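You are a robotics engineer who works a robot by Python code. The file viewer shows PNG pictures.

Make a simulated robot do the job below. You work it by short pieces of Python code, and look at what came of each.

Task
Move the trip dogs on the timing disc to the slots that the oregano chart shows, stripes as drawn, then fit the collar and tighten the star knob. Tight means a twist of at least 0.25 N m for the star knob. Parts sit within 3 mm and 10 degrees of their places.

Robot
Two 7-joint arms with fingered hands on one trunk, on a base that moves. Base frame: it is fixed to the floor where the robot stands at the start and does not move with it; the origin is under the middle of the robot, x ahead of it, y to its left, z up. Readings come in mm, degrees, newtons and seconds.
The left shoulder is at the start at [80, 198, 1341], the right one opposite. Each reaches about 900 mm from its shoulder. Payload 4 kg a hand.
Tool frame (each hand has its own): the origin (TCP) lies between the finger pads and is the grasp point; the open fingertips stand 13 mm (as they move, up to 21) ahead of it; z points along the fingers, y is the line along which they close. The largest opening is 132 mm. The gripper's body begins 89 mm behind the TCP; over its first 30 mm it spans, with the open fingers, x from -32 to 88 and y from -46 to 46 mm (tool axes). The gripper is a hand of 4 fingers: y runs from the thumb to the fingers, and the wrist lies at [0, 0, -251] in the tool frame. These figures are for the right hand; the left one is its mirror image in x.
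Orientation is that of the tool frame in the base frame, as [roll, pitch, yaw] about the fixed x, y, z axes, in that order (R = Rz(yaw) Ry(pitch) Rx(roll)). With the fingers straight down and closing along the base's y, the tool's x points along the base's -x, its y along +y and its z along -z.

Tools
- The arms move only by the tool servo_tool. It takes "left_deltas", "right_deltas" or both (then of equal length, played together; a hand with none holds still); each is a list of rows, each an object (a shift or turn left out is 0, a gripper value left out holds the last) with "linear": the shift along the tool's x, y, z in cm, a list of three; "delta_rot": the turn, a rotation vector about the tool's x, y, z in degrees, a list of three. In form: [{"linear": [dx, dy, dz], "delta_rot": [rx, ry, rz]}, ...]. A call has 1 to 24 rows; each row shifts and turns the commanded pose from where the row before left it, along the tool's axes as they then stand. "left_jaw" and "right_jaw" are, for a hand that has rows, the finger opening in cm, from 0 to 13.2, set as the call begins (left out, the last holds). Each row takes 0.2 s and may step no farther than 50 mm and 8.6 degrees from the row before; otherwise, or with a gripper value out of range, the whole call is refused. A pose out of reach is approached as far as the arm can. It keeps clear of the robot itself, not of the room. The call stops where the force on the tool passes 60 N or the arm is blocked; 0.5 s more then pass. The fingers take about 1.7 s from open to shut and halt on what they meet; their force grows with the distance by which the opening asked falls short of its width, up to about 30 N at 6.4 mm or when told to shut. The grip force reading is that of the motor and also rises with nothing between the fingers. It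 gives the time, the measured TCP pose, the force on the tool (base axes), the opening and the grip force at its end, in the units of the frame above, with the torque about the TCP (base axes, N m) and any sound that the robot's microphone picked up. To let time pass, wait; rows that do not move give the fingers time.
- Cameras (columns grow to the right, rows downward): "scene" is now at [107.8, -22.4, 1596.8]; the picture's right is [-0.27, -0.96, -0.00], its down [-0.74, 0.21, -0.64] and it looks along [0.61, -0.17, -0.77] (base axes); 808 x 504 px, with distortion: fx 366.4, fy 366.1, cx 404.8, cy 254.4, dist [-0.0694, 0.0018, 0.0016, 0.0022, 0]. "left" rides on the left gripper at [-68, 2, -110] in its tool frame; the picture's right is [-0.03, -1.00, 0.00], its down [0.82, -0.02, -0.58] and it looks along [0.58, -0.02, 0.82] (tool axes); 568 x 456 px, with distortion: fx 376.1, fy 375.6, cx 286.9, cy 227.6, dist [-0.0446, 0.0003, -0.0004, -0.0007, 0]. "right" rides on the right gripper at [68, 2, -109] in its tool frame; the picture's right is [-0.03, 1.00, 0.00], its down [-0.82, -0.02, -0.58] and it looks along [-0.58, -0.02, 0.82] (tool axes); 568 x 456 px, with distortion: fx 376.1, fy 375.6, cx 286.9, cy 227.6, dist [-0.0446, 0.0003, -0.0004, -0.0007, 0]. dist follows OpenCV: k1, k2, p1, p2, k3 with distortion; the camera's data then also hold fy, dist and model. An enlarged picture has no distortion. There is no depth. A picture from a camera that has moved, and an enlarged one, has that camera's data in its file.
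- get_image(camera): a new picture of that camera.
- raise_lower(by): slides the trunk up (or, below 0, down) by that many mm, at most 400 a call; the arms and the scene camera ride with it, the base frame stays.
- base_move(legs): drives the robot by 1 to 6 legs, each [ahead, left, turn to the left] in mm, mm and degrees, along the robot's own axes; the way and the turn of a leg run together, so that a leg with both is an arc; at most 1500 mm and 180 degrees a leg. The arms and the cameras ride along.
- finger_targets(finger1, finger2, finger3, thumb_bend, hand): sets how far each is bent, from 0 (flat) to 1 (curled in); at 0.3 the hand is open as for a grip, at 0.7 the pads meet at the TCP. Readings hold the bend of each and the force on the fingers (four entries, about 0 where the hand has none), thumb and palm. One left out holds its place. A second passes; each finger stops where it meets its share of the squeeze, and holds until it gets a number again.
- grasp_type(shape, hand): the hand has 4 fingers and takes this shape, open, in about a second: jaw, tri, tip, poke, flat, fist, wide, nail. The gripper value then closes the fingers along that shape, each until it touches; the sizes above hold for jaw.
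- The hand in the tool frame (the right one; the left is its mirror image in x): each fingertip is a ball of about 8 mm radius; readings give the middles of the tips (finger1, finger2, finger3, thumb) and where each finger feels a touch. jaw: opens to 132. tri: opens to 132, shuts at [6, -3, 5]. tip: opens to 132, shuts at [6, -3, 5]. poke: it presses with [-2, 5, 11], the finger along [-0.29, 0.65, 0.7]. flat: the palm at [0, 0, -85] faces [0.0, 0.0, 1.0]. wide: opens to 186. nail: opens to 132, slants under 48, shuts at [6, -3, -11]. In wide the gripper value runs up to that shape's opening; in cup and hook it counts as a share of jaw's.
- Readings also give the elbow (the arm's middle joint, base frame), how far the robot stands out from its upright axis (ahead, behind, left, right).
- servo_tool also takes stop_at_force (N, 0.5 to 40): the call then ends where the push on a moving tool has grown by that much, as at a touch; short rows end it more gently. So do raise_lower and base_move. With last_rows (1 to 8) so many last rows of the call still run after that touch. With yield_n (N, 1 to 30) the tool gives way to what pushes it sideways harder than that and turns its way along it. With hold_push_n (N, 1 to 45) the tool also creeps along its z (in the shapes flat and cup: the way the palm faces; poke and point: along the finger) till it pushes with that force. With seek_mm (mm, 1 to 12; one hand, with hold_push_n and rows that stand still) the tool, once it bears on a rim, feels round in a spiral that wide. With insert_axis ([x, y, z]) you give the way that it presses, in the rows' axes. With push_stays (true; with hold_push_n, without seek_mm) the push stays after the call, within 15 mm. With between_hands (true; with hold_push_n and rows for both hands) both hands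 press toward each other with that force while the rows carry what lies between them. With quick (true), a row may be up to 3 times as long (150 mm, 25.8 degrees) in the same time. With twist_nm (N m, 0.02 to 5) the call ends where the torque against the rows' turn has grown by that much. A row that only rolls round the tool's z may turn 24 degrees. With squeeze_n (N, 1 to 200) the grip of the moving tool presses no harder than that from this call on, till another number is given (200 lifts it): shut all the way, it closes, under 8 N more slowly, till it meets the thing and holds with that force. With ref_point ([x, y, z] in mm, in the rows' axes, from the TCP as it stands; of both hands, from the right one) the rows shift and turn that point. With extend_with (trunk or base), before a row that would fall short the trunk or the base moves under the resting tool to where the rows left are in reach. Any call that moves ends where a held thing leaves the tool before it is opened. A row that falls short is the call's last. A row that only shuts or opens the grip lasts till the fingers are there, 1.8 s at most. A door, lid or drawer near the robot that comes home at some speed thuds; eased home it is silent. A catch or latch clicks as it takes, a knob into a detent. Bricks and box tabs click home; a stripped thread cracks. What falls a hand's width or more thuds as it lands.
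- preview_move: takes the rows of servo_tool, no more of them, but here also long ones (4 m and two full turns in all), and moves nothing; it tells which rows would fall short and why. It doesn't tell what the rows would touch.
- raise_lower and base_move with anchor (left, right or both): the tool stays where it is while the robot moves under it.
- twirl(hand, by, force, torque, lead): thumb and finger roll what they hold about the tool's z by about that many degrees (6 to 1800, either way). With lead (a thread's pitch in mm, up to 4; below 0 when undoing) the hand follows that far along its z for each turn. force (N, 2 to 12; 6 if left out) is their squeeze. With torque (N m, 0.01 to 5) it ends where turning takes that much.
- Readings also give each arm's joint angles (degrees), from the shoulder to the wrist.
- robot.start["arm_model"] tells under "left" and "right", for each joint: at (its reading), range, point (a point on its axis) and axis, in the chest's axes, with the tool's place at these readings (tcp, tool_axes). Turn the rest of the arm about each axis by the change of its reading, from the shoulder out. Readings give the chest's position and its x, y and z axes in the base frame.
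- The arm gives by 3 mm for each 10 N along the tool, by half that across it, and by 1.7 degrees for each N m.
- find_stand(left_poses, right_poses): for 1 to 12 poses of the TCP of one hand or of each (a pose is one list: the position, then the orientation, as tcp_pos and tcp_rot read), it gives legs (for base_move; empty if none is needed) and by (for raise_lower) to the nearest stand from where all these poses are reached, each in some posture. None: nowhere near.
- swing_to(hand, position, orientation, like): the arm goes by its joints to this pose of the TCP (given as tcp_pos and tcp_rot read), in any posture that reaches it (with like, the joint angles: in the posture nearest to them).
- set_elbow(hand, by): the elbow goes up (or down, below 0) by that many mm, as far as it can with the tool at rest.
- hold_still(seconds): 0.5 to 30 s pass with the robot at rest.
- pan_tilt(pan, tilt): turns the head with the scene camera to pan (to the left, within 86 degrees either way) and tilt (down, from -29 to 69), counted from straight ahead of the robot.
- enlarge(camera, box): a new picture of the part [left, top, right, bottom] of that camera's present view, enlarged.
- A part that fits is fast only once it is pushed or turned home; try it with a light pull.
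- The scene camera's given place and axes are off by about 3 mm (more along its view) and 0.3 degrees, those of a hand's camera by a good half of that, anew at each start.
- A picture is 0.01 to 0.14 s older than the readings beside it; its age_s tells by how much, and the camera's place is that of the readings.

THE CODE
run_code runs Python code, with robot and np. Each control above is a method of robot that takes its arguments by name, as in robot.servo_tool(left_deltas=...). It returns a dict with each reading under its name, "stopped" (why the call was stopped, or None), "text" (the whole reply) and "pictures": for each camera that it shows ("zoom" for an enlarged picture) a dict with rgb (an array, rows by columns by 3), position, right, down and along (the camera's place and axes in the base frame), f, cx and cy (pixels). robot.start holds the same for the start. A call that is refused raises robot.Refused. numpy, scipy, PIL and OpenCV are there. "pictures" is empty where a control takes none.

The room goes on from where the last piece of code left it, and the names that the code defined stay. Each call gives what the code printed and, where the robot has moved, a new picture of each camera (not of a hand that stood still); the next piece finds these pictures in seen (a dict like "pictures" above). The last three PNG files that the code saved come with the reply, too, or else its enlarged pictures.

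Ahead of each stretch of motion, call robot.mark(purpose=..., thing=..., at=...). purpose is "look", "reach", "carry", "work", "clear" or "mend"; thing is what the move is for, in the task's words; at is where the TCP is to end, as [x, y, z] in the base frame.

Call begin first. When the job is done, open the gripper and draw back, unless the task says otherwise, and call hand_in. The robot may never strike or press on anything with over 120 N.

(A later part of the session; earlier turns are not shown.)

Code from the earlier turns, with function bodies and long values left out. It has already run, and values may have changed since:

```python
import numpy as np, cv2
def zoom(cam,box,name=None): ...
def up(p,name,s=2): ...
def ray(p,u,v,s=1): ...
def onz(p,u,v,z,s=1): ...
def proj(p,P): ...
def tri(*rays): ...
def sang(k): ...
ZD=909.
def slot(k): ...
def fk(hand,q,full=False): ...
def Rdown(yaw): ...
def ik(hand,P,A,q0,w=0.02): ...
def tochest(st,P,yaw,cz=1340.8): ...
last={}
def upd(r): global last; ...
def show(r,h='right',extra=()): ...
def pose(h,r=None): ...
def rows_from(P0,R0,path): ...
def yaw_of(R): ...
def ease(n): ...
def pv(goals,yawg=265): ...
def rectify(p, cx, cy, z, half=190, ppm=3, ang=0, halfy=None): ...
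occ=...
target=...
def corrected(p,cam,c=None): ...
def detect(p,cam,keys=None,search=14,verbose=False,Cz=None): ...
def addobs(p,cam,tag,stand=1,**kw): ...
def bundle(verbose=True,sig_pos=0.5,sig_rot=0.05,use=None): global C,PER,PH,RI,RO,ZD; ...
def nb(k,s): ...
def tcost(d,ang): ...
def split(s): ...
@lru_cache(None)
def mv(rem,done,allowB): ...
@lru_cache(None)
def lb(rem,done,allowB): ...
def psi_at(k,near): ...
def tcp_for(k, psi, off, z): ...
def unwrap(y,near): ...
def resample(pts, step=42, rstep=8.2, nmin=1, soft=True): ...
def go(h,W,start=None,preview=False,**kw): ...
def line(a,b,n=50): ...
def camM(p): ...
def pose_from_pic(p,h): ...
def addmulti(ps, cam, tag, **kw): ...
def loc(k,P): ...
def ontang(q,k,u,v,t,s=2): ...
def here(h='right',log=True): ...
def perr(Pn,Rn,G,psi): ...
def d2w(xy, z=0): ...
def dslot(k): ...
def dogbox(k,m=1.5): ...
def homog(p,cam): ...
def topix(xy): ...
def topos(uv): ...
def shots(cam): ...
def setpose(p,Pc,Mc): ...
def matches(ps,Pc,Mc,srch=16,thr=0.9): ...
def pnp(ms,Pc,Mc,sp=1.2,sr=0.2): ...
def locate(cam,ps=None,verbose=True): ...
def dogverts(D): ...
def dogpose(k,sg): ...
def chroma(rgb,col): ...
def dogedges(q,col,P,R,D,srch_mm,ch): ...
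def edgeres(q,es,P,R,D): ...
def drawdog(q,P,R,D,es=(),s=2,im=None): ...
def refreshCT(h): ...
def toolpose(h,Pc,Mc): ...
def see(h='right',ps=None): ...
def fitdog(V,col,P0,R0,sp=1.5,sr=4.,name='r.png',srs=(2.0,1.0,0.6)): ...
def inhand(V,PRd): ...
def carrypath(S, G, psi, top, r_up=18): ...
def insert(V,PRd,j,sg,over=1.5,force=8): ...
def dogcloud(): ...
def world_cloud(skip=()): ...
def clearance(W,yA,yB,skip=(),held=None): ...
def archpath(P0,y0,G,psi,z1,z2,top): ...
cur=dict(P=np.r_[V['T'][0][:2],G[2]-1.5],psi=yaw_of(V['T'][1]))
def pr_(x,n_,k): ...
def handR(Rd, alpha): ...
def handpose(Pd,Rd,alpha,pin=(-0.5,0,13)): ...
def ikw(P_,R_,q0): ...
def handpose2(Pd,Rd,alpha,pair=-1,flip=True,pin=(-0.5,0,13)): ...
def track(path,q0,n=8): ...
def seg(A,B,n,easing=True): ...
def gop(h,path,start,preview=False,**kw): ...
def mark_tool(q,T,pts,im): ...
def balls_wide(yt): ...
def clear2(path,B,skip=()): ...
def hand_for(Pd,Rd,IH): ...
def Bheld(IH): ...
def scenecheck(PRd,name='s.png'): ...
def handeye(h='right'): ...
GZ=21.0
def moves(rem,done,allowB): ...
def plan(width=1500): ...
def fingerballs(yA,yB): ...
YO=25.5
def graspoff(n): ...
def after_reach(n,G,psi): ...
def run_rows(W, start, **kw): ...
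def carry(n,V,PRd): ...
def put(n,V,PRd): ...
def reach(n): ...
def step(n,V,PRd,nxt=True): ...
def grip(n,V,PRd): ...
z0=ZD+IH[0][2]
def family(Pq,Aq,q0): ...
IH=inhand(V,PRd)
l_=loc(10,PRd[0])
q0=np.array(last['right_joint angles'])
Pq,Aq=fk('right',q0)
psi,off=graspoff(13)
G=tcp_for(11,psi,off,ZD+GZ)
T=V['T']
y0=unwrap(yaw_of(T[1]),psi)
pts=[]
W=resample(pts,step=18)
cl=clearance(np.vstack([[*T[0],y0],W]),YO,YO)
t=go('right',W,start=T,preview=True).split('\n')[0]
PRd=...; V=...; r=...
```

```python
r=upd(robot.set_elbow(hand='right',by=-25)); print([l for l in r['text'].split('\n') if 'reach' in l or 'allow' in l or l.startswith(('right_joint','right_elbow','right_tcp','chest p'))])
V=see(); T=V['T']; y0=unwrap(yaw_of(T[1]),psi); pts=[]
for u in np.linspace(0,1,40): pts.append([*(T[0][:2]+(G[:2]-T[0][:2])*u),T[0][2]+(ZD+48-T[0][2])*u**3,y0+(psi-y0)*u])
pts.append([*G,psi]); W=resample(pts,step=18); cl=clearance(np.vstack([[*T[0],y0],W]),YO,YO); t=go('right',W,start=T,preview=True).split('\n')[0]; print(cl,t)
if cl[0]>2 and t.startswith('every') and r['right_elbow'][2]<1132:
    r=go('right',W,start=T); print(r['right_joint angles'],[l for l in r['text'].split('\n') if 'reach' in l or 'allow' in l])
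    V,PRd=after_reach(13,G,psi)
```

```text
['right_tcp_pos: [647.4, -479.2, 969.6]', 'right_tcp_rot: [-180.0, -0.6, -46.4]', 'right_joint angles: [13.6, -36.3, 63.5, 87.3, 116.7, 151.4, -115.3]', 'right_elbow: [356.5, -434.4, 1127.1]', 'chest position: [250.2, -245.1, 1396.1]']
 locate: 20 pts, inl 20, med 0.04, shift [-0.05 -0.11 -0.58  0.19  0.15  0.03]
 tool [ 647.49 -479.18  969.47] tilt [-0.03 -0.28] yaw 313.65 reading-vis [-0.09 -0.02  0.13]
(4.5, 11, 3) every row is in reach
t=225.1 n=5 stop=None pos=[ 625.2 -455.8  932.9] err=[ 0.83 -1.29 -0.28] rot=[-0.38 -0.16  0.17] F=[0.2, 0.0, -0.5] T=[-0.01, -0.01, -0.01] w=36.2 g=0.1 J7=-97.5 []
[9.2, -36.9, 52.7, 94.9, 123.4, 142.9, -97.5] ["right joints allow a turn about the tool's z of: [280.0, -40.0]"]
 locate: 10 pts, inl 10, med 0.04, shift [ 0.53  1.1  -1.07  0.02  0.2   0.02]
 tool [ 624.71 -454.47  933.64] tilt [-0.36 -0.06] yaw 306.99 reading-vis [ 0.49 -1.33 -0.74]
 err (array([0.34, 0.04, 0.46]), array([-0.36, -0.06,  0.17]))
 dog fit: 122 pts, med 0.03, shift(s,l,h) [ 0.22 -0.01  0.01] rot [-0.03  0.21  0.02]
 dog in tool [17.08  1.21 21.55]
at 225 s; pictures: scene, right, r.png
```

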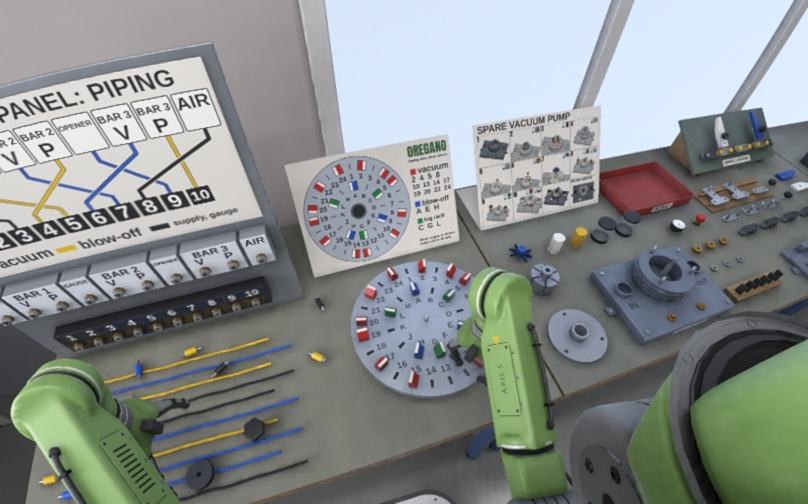

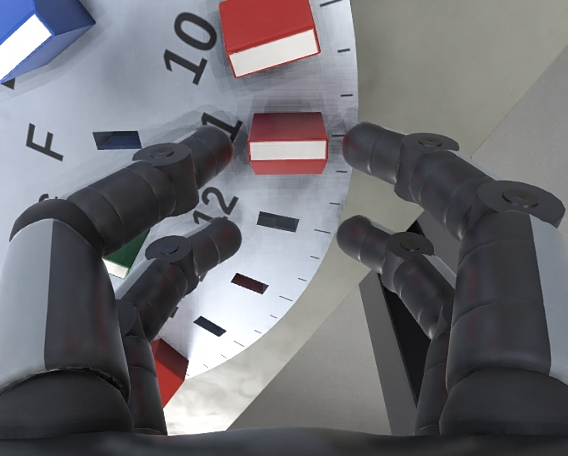

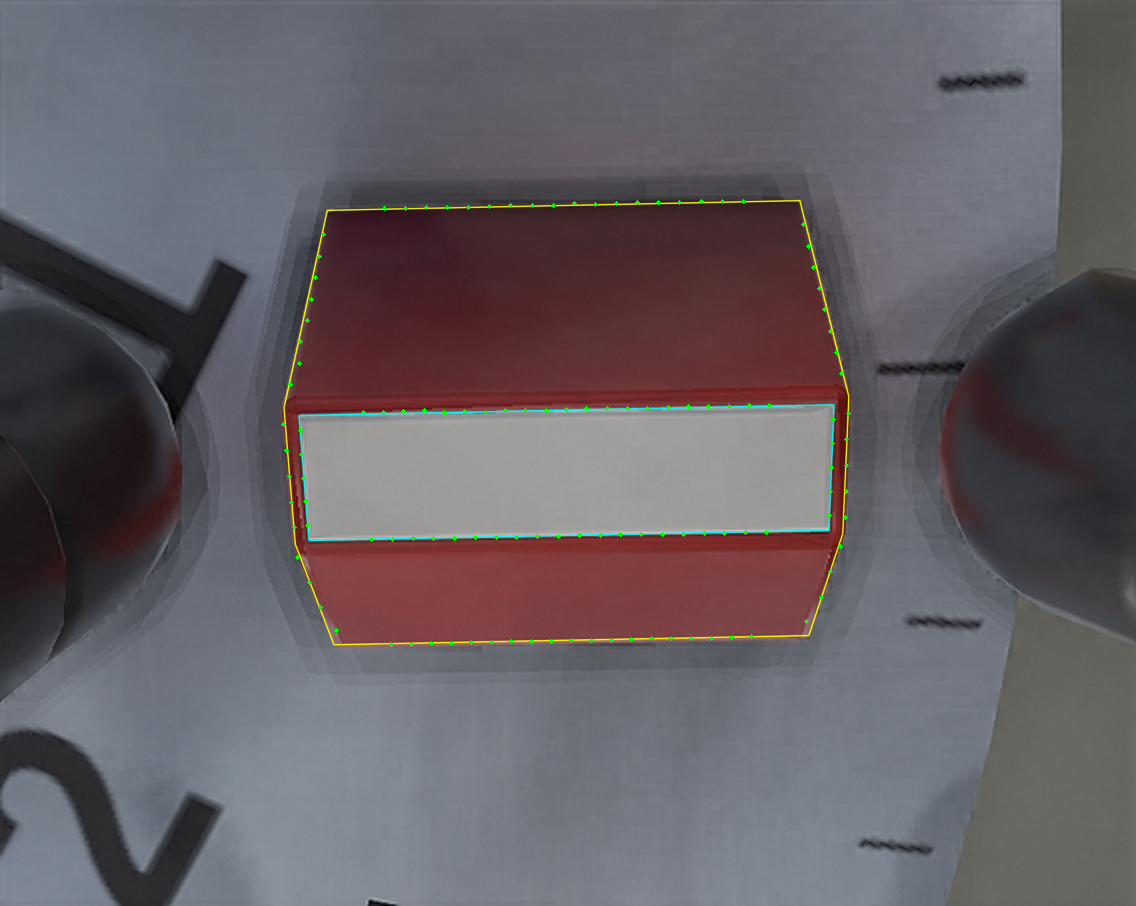

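```python
V,PRd,state=step(13,V,PRd); print(state,last['right_joint angles'])
```

```text
grip t 227.4 [17.1, 0.0, 0.1, 0.0, 17.5, 0.1] w 11.1 g 19.6 F [0.01, 0.16, -0.05]
 locate: 10 pts, inl 9, med 0.05, shift [ 0.17  1.27 -1.12 -0.02  0.05  0.01]
 tool [ 624.56 -454.01  932.93] tilt [-0.41 -0.21] yaw 306.99 reading-vis [ 0.54 -1.39 -0.53]
 dog fit: 111 pts, med 0.03, shift(s,l,h) [ 0.01 -0.85  0.67] rot [ 1.58 -0.1  -0.12]
 gripped [17.53  1.89 20.21] [ 0.51 -0.21  0.68] tilt 1.5
rows 7 top 25 clearance (16.6, 10, 0)
t=229.3 n=7 stop=None pos=[ 606.3 -382.2  951.5] err=[ 0.56 -0.95 -0.89] rot=[-0.4  -0.05 -0.23] F=[0.2, -0.1, -1.2] T=[-0.01, 0.0, 0.0] w=11.0 g=19.7 J7=-57.3 []
 fingers [17.6, 0.0, 0.0, 0.0, 17.7, 0.0]
 locate: 16 pts, inl 16, med 0.07, shift [-0.77  1.81  0.22 -0.1   0.11  0.  ]
 tool [ 606.57 -380.97  952.74] tilt [-0.4   0.02] yaw 276.51 reading-vis [-0.27 -1.23 -1.24]
 err (array([0.83, 0.27, 0.35]), array([-0.4 ,  0.01, -0.32]))
 dog fit: 117 pts, med 0.03, shift(s,l,h) [ 0.09 -0.03  0.21] rot [ 0.06 -0.   -0.03]
 in hand [17.63  1.92 20.01] over slot [-0.72 -0.05 20.68] tilt 1.6
t=230.8 n=5 stop=None pos=[ 605.4 -381.2  932.6] err=[-0.15  0.01  1.21] rot=[ 0.21 -0.07 -0.02] F=[1.0, 0.1, 3.8] T=[-0.06, 0.0, 0.02] w=11.1 g=19.5 J7=-53.6 []
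 locate: 11 pts, inl 11, med 0.11, shift [ 0.56  2.37 -1.06 -0.16  0.08  0.1 ]
 tool [ 605.36 -381.23  932.19] tilt [-0.02 -0.15] yaw 277.06 reading-vis [0.04 0.03 0.41]
 dog fit: 114 pts, med 0.03, shift(s,l,h) [-0.1   0.15  0.08] rot [-1.1  -0.54  0.05]
 seated at [ 0.38 -0.08  0.09] tilt 0.7 F [1.0, 0.1, 3.8]
rows 9 clearance (3.8, 13, 0)
t=234.1 n=9 stop=None pos=[ 624.1 -308.5  933.9] err=[-0.78 -1.12  0.72] rot=[0.13 0.05 0.17] F=[-1.4, -0.7, 0.4] T=[0.03, 0.01, -0.01] w=37.3 g=0.0 J7=-9.4 []
 fingers [0.1, 0.1, 0.0, 0.0, 0.1, 0.0]
 locate: 6 pts, inl 6, med 0.04, shift [ 0.11  1.4  -0.46  0.02  0.04  0.07]
 tool [ 624.56 -308.02  934.09] tilt [0.17 0.08] yaw 247.1 reading-vis [-0.46 -0.48 -0.19]
 err (array([-0.31, -0.63,  0.9 ]), array([0.17, 0.08, 0.27]))
 dog fit: 111 pts, med 0.02, shift(s,l,h) [-0.79  0.1   0.24] rot [-0.03 -0.44  0.12]
 dog in tool [18.83  0.99 21.62]
ready [-19.0, -26.3, 42.0, 94.9, 123.7, 143.4, -9.4]
at 234 s; pictures: scene, right, g.png, r.png
```

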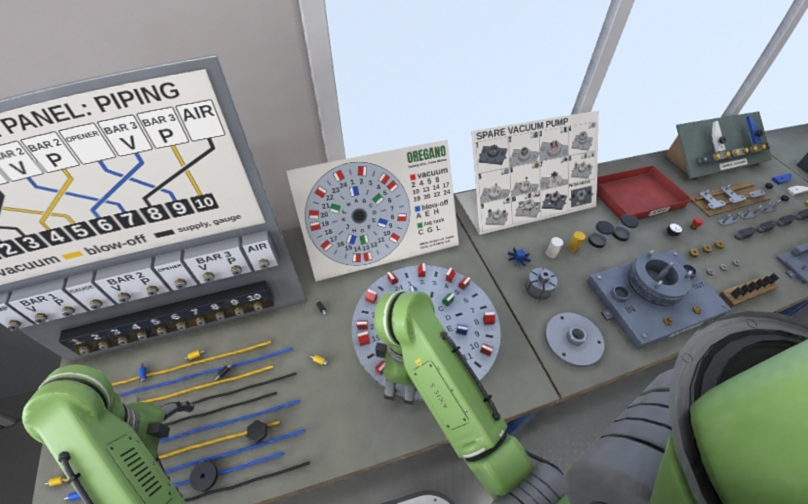

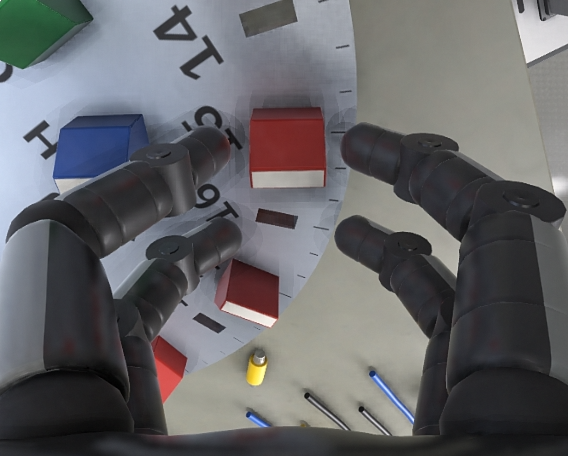

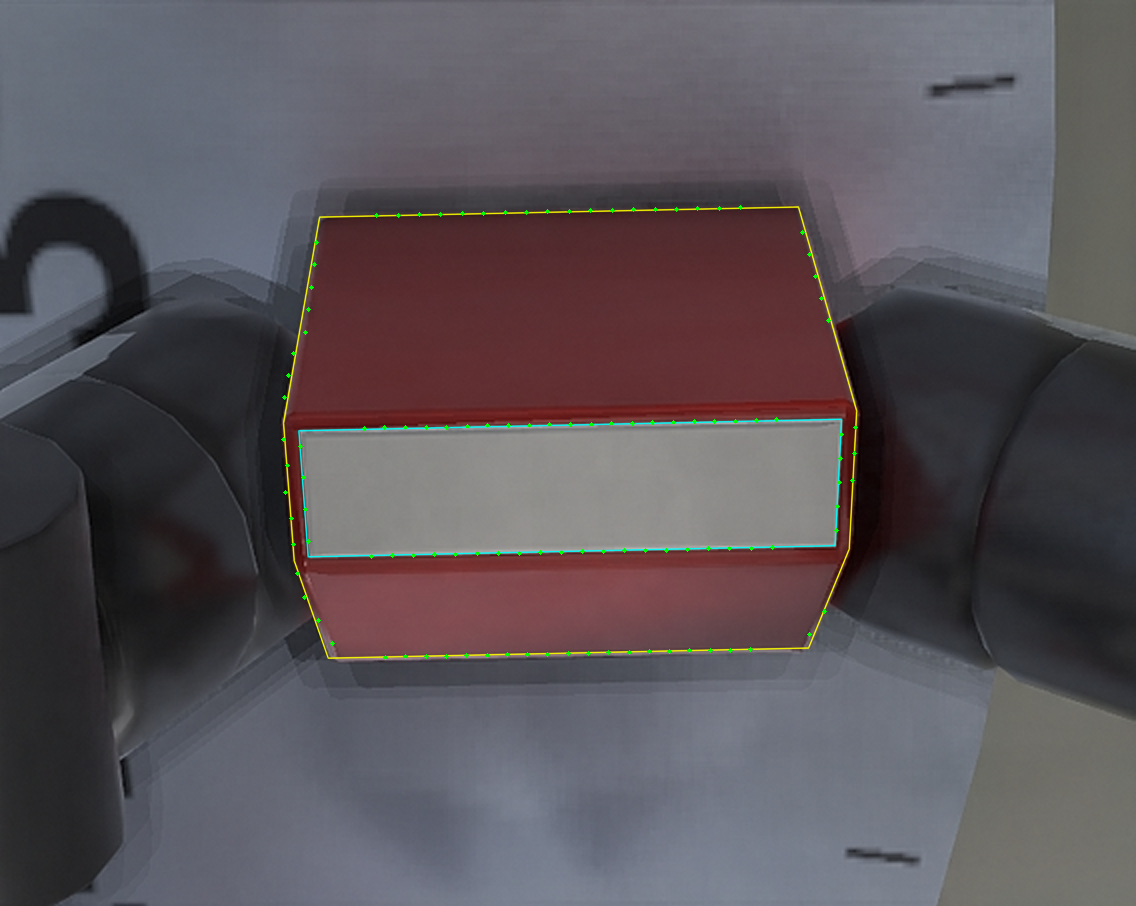

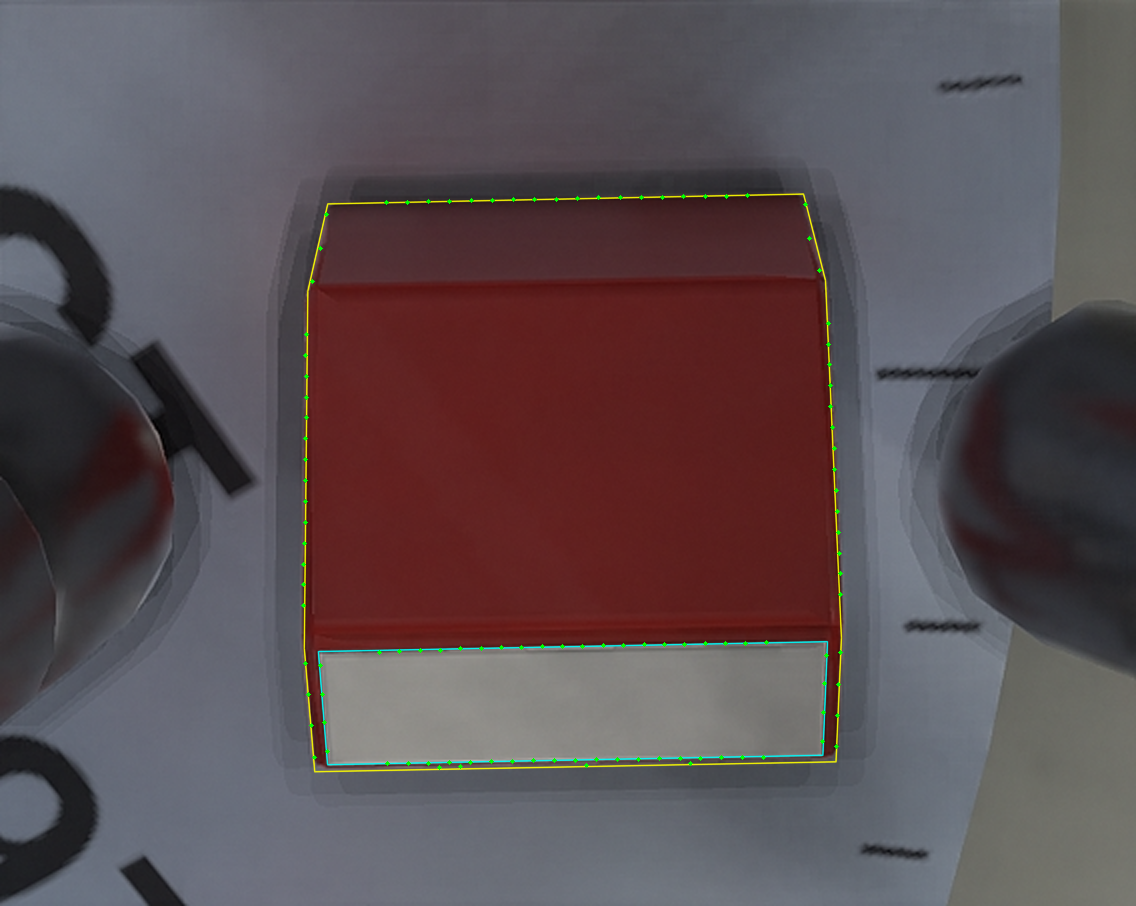

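```python
V,PRd,state=step(14,V,PRd,nxt=False); print(state,occ==target)
Zc_l=zoom('left',[190,45,330,165]); Zk_l=zoom('left',[290,200,400,290]); Zck=zoom('scene',[180,410,290,500])
for p in (Zc_l,Zk_l,Zck): print(p['f'],p['position'])
up(Zc_l,'c1.png');up(Zk_l,'c2.png');up(Zck,'s.png')
```

```text
grip t 236.4 [17.1, 0.0, 0.1, 0.0, 17.1, 0.0] w 12.7 g 20.2 F [-0.01, 0.08, -0.12]
 locate: 7 pts, inl 7, med 0.04, shift [ 0.15  1.29 -0.93  0.05  0.13 -0.01]
 tool [ 624.58 -307.93  933.56] tilt [0.23 0.12] yaw 247.04 reading-vis [-0.48 -0.47  0.14]
 dog fit: 85 pts, med 0.02, shift(s,l,h) [ 0.07 -0.28  0.3 ] rot [ 0.93 -0.04  0.04]
 gripped [18.85  0.87 20.78] [ 0.03 -0.61  0.54] tilt 1.0
rows 6 top 25 clearance (13.5, 'H', 0)
t=238.1 n=6 stop=None pos=[ 609.2 -342.5  953. ] err=[-0.73 -0.14  0.03] rot=[-0.14 -0.28  0.07] F=[0.2, 0.0, 0.4] T=[0.01, -0.01, -0.02] w=11.9 g=20.5 J7=-30.8 []
 fingers [18.0, 0.1, 0.1, 0.0, 17.9, 0.1]
 locate: 12 pts, inl 12, med 0.05, shift [ 1.43  0.81 -0.73  0.07  0.09  0.04]
 tool [ 609.72 -342.01  952.69] tilt [ 0.12 -0.38] yaw 261.98 reading-vis [-0.52 -0.49  0.31]
 err (array([-0.21,  0.35, -0.28]), array([ 0.12, -0.38,  0.15]))
 dog fit: 98 pts, med 0.02, shift(s,l,h) [-0.06  0.11  0.14] rot [-0.2  -0.06  0.09]
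 in hand [18.9   0.93 20.64] over slot [ 0.15  0.32 19.8 ] tilt 0.6
t=239.5 n=5 stop=None pos=[ 608.5 -342.7  934.4] err=[-1.54 -0.35  2.38] rot=[ 0.13  0.18 -0.4 ] F=[-0.2, -0.5, 0.3] T=[-0.01, -0.05, 0.05] w=12.0 g=20.0 J7=-27.3 []
 locate: 7 pts, inl 7, med 0.08, shift [ 0.14  2.01 -1.12  0.01  0.02  0.01]
 tool [ 609.61 -342.52  933.01] tilt [0.07 0.24] yaw 261.42 reading-vis [-1.11 -0.18  1.39]
 dog fit: 103 pts, med 0.02, shift(s,l,h) [-0.01 -0.    0.07] rot [-0.55 -0.07  0.01]
 seated at [ 0.45 -0.23  0.25] tilt 0.5 F [-0.2, -0.5, 0.3]
seated True
1392.5 [ 546.6  184.1 1093.8]
1880.8 [ 546.6  184.1 1093.8]
1794.0 [ 355.6 -254.7 1670.7]
at 239 s; pictures: scene, right, c1.png, c2.png, s.png
```

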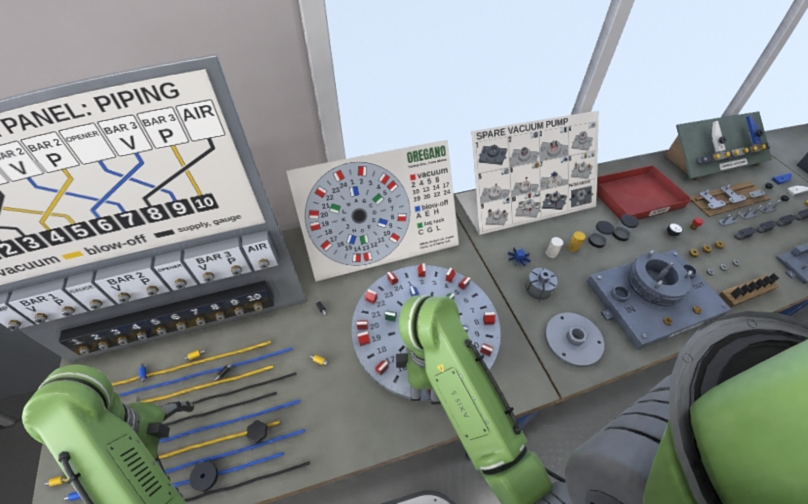

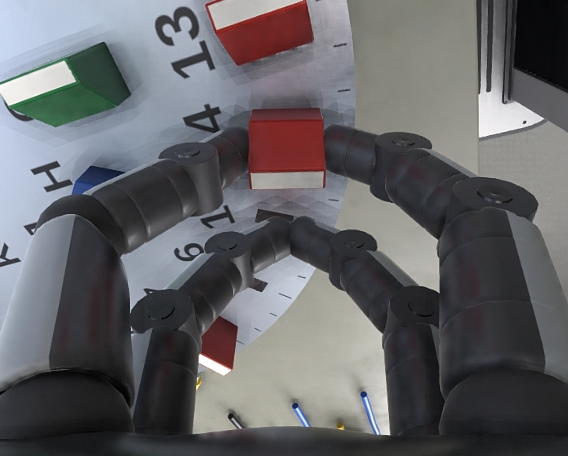

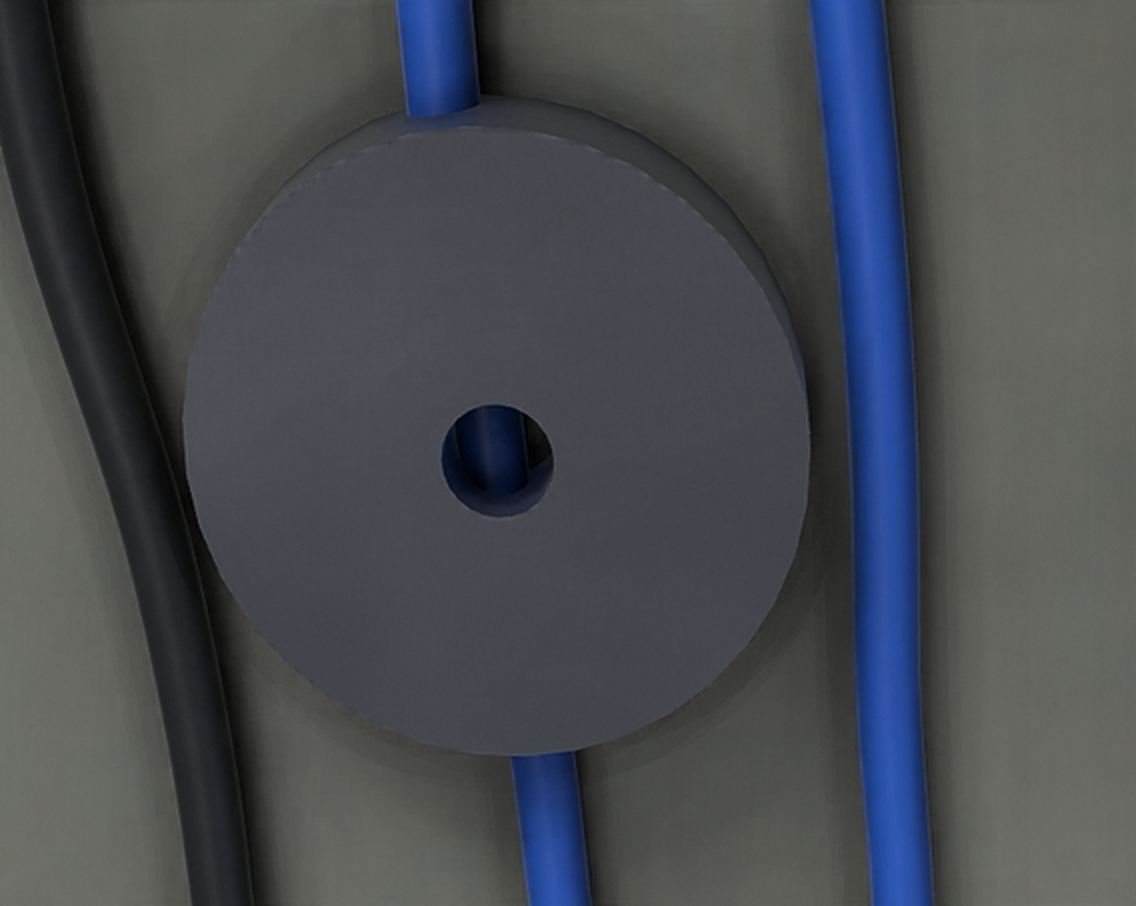

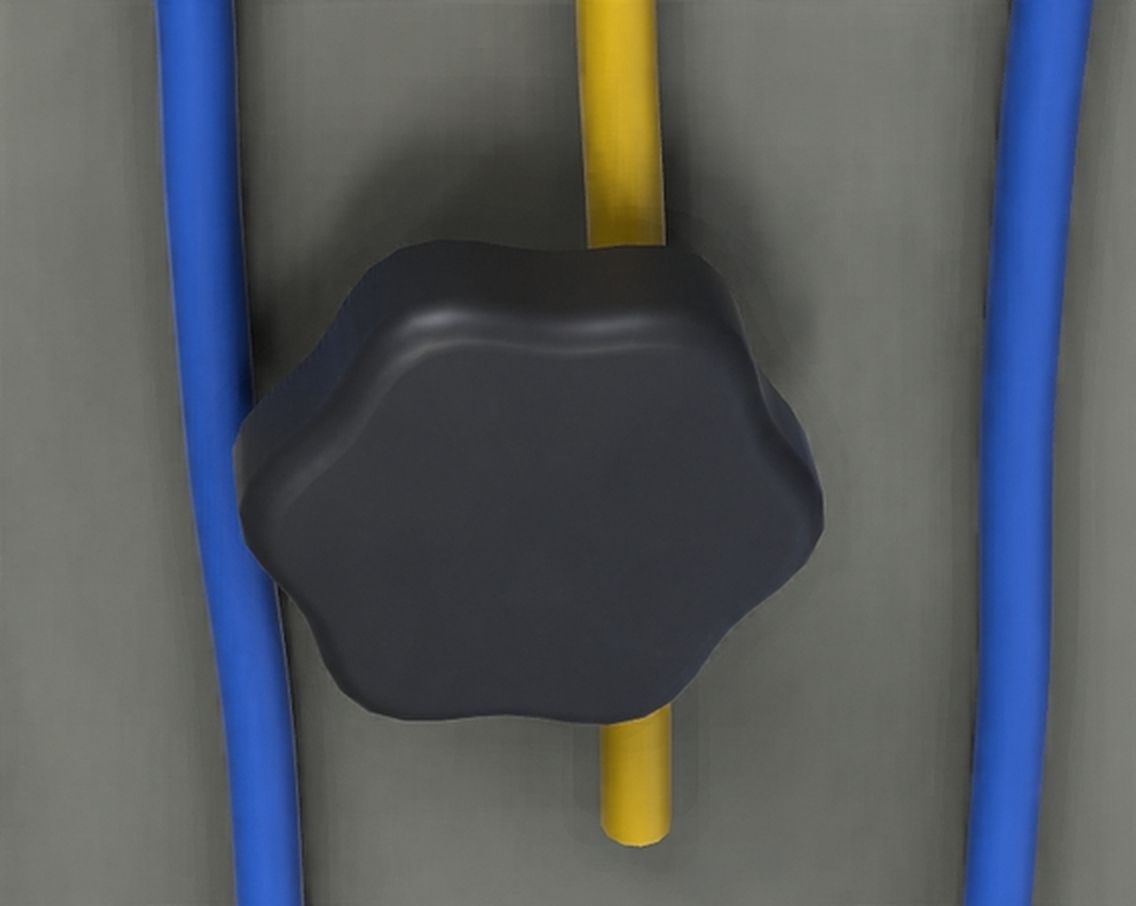

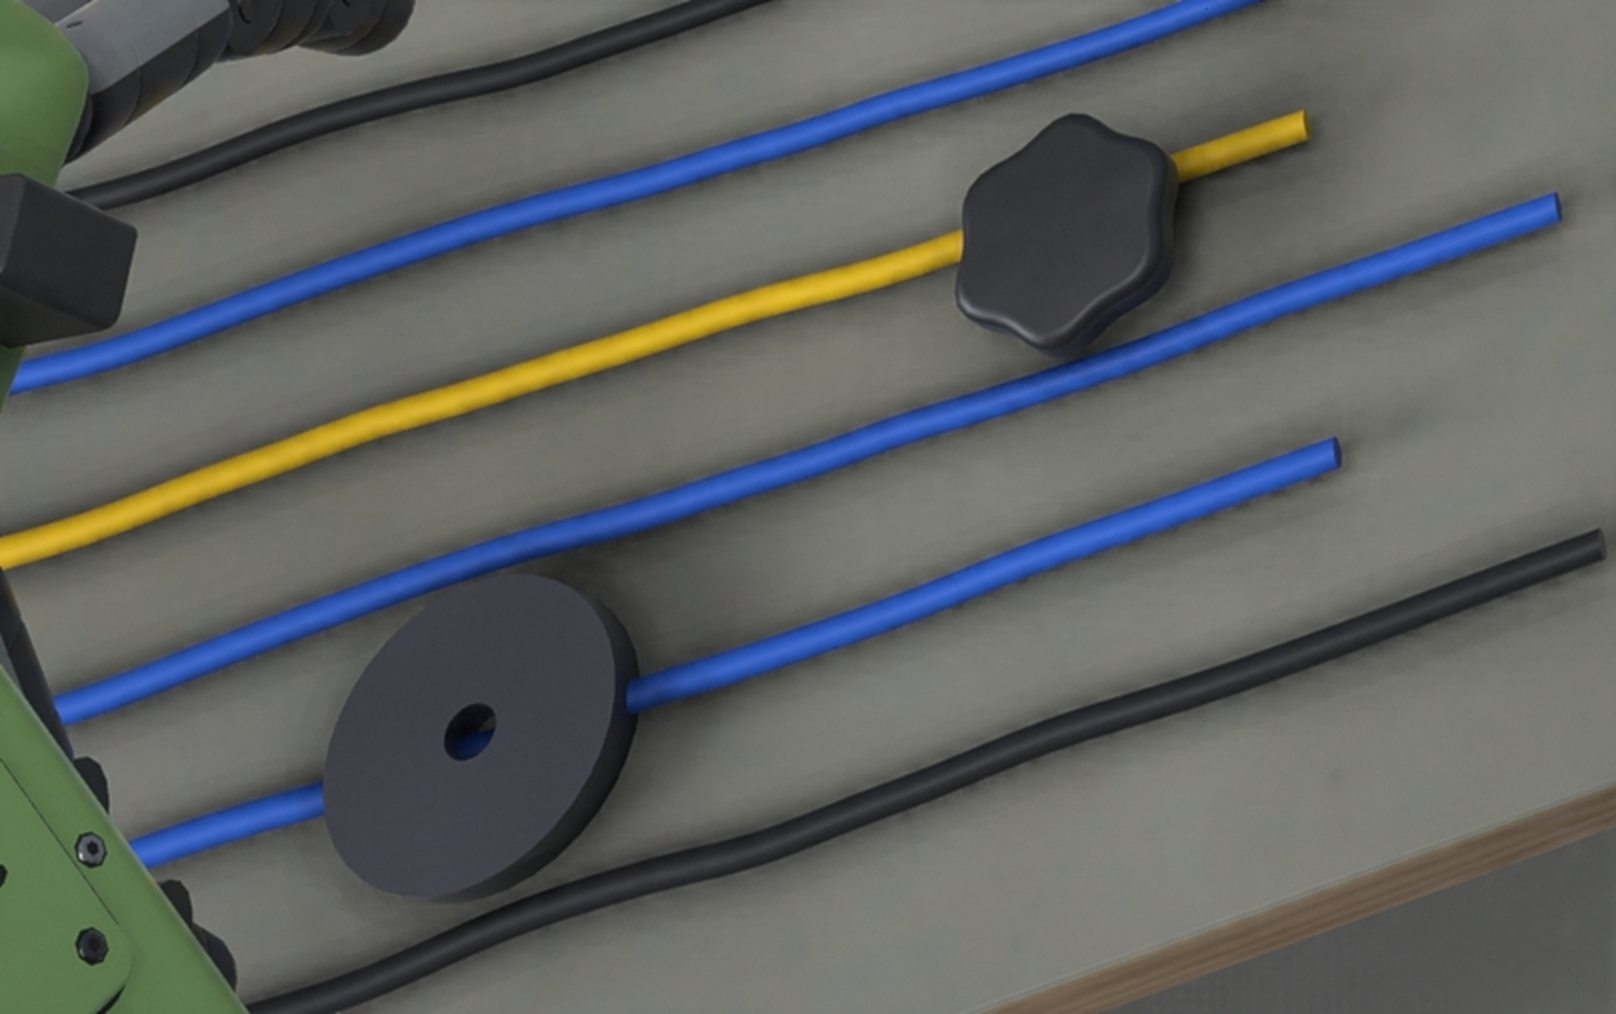

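```python
ps=robot.get_image(camera='scene')['pictures']['scene']; up(ps,'s.png')
pl=robot.get_image(camera='left')['pictures']['left']; up(pl,'l.png')
pr=robot.get_image(camera='right')['pictures']['right']; up(pr,'r.png')
print(ps['position'],pl['position'],pr['position'])
print(occ)
```

```text
[ 355.6 -254.7 1670.7] [ 546.6  184.1 1093.8] [ 597.8 -411.6 1043.1]
{20: ('r', -1), 19: ('r', 1), 22: ('r', 1), 'L': ('g', -1), 17: ('r', -1), 'G': ('g', -1), 'H': ('b', 1), 'E': ('b', 1), 24: ('r', -1), 2: ('r', 1), 'C': ('g', 1), 4: ('r', -1), 5: ('r', 1), 8: ('r', -1), 'A': ('b', -1), 10: ('r', 1), 13: ('r', -1), 14: ('r', 1)}
at 239 s; pictures: s.png, l.png, r.png
```

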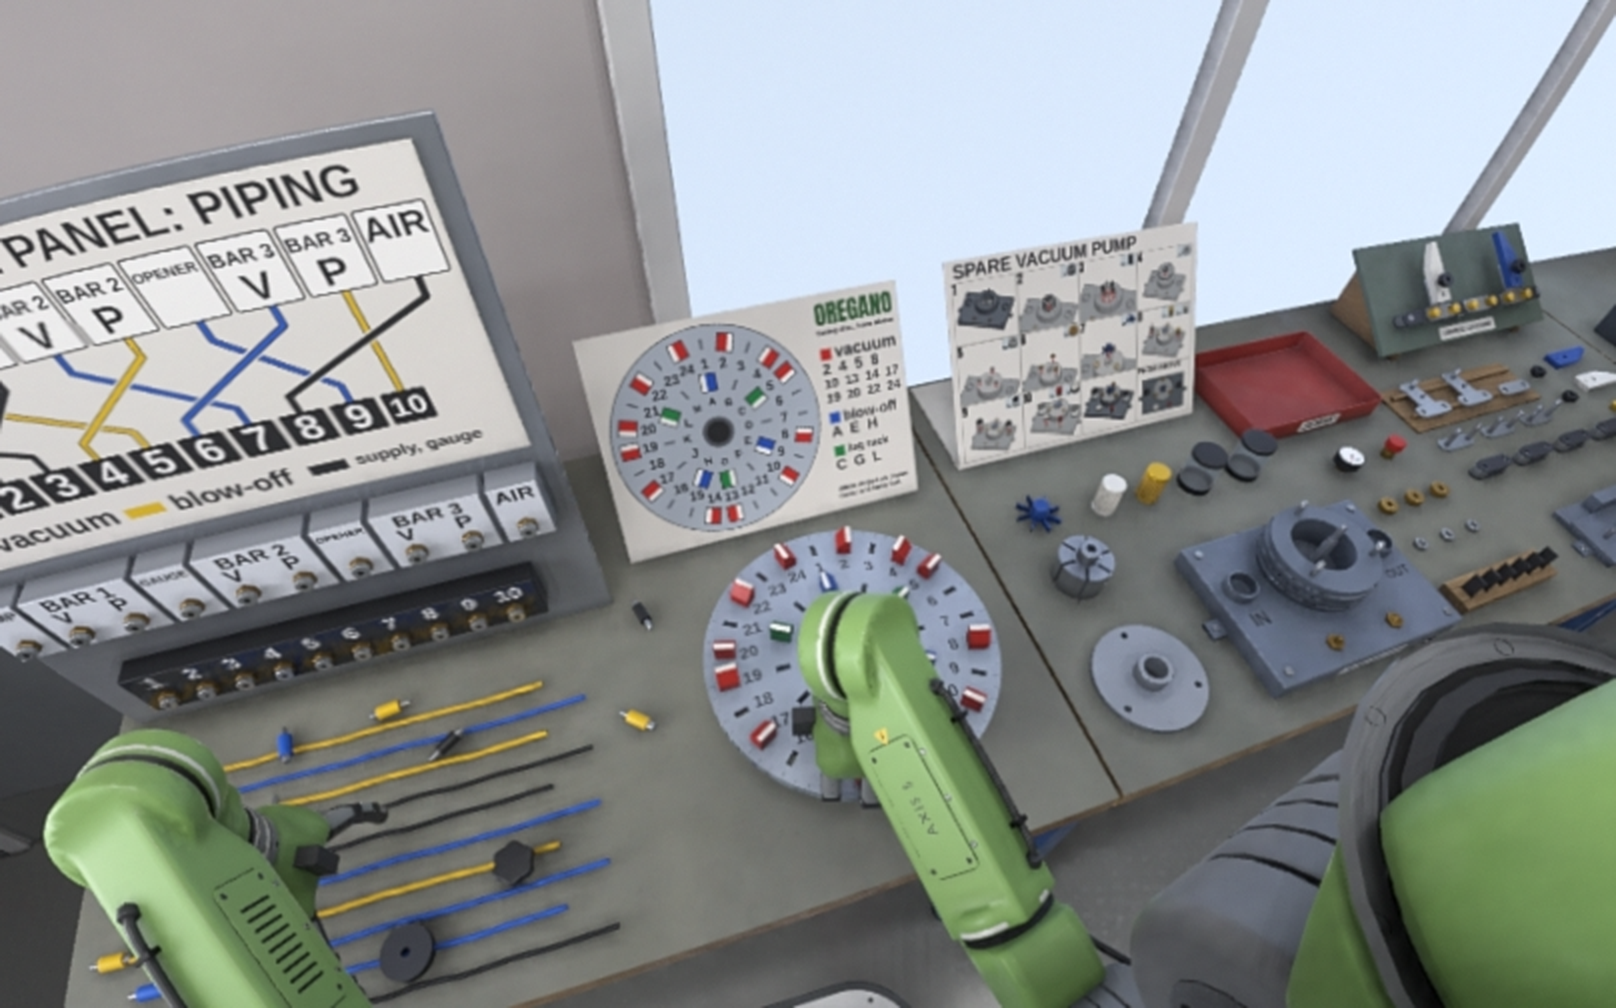

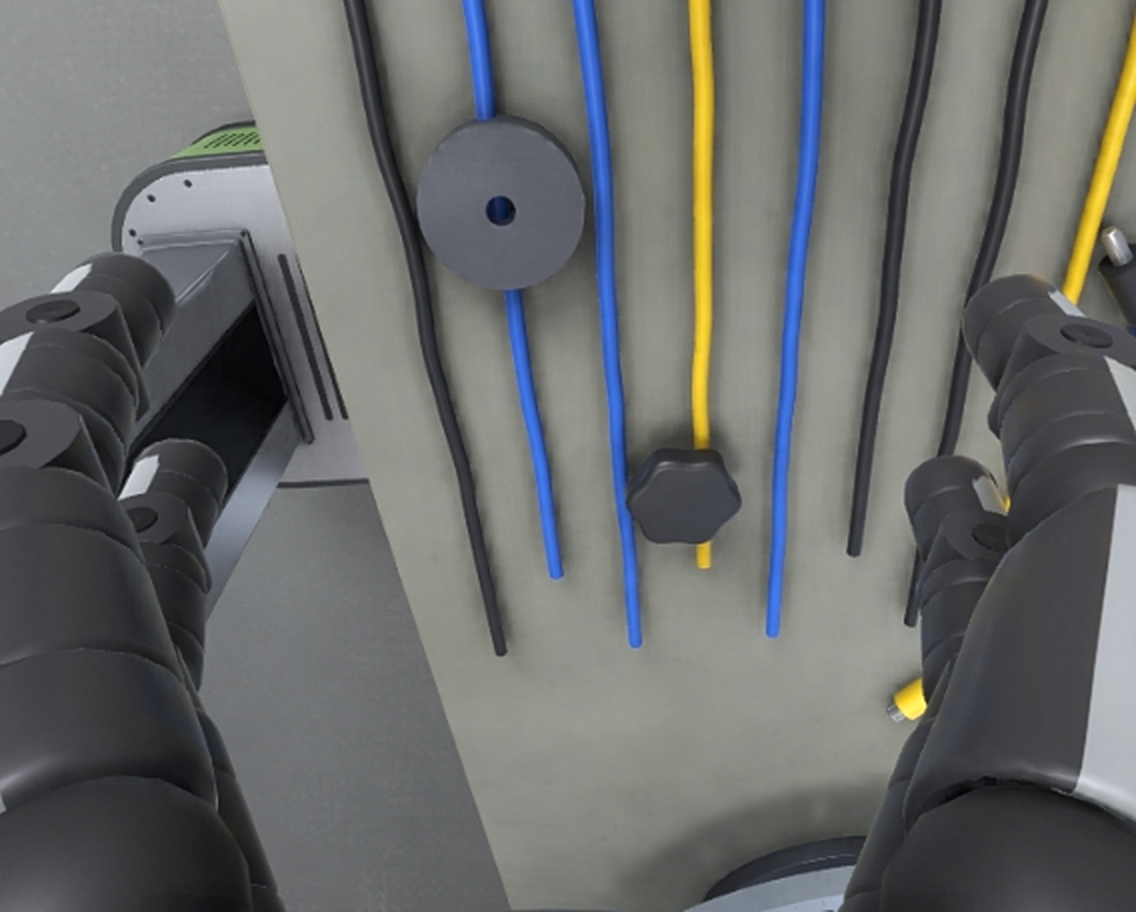

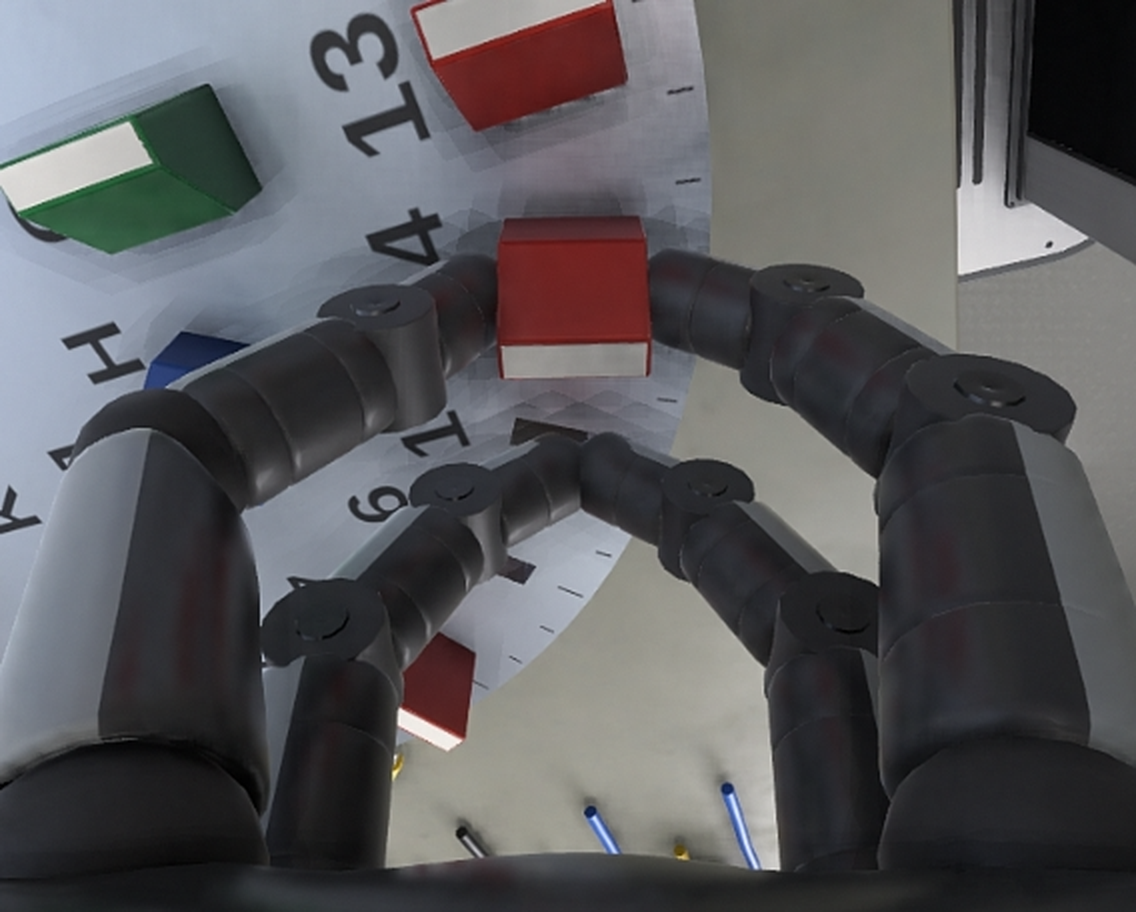

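```python
P0=cur['P'].copy(); psi=float(cur['psi'])
G=np.array([742.,-612.,1003.])
# dense path: straight up, then an arc out over the disc
def bez(pts,n=80):
    pts=np.array(pts,float); out=[]
    from math import comb
    m=len(pts)-1
    for u in np.linspace(0,1,n): out.append(sum(comb(m,i)*u**i*(1-u)**(m-i)*pts[i] for i in range(m+1)))
    return out
P1=P0+[0,0,32]
W1=np.array([[*P0,psi],[*(P0+[0,0,12]),psi],[*P1,psi]])
W2=resample(bez([[*P1,psi],[*(P1+[0,0,40]),psi],[725,-400,1010,260],[*G,262]]),step=42)
print(W2.round(1))
print(clearance(np.vstack([W1[-1:],W2]),74,74))
print(go('right',np.vstack([W1,W2]),start=(P0,Rdown(psi)),preview=True))
```

```text
[[ 619.2 -348.4  982.9  261.3]
 [ 647.7 -372.6  996.6  261.1]
 [ 673.3 -403.  1002.2  260.9]
 [ 694.5 -436.9 1004.7  260.9]
 [ 711.4 -473.3 1005.6  261. ]
 [ 724.3 -511.3 1005.5  261.2]
 [ 733.7 -550.4 1004.8  261.5]
 [ 739.8 -590.  1003.7  261.8]
 [ 742.  -612.  1003.   262. ]]
(12.0, 'H', 0)
every row is in reach
right fingertips at the last pose, as now bent (base frame): [[724.0, -628.0, 997.0], [740.0, -594.0, 996.0], [750.0, -595.0, 996.0], [758.0, -633.0, 997.0]]
at 239 s; pictures: scene
```

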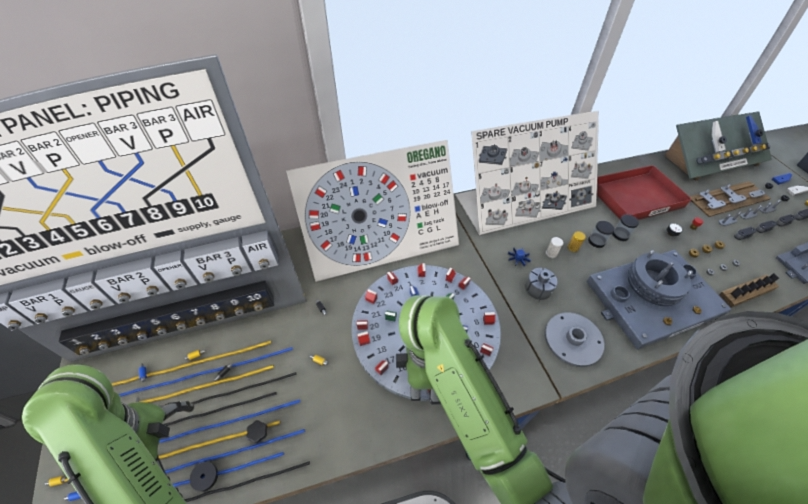

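```python
robot.mark(purpose='clear',thing='trip dog in slot 14',at=[float(v) for v in G])
r=go('right',W1,start=(P0,Rdown(psi)),jaw=3.6)
print(r['right_finger forces'])
if r['stopped'] is None and max(r['right_finger forces'])<1:
    r=go('right',W2,start=(P1,Rdown(psi)),jaw=9.0)
    cur=dict(P=G.copy(),psi=262.)
```

```text
t=241.5 n=3 stop=None pos=[ 610.9 -344.   963.7] err=[ 1.29 -1.48 -1.22] rot=[ 0.13  0.18 -0.02] F=[0.3, -1.2, -0.1] T=[0.02, -0.03, 0.0] w=37.1 g=0.0 J7=-33.5 []
[0.0, 0.0, 0.1, 0.0, 0.1, 0.1]
t=243.9 n=9 stop=None pos=[ 742.9 -614.   999.7] err=[ 0.9 -2.  -3.3] rot=[ 0.03  0.2  -0.1 ] F=[0.0, 0.8, -0.1] T=[-0.01, -0.02, 0.02] w=88.8 g=0.0 J7=-71.3 []
at 244 s; pictures: scene, right
```

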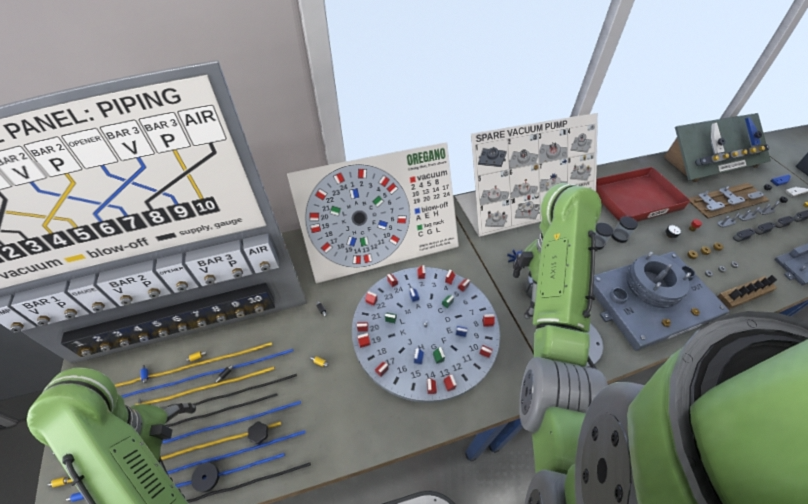

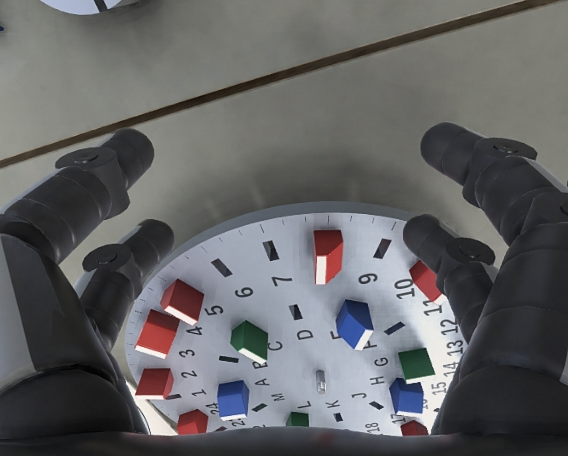

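```python
Zd=zoom('scene',[346,256,506,412]); up(Zd,'zd.png')
Zch=zoom('scene',[290,140,462,284]); up(Zch,'zch.png')
Zp=zoom('right',[274,342,370,420]); up(Zp,'zp.png')
print(Zd['rgb'].shape,Zp['rgb'].shape,Zp['f'])
```

```text
(507, 808, 3) (453, 568, 3) 2116.8
at 244 s; pictures: zd.png, zch.png, zp.png
```

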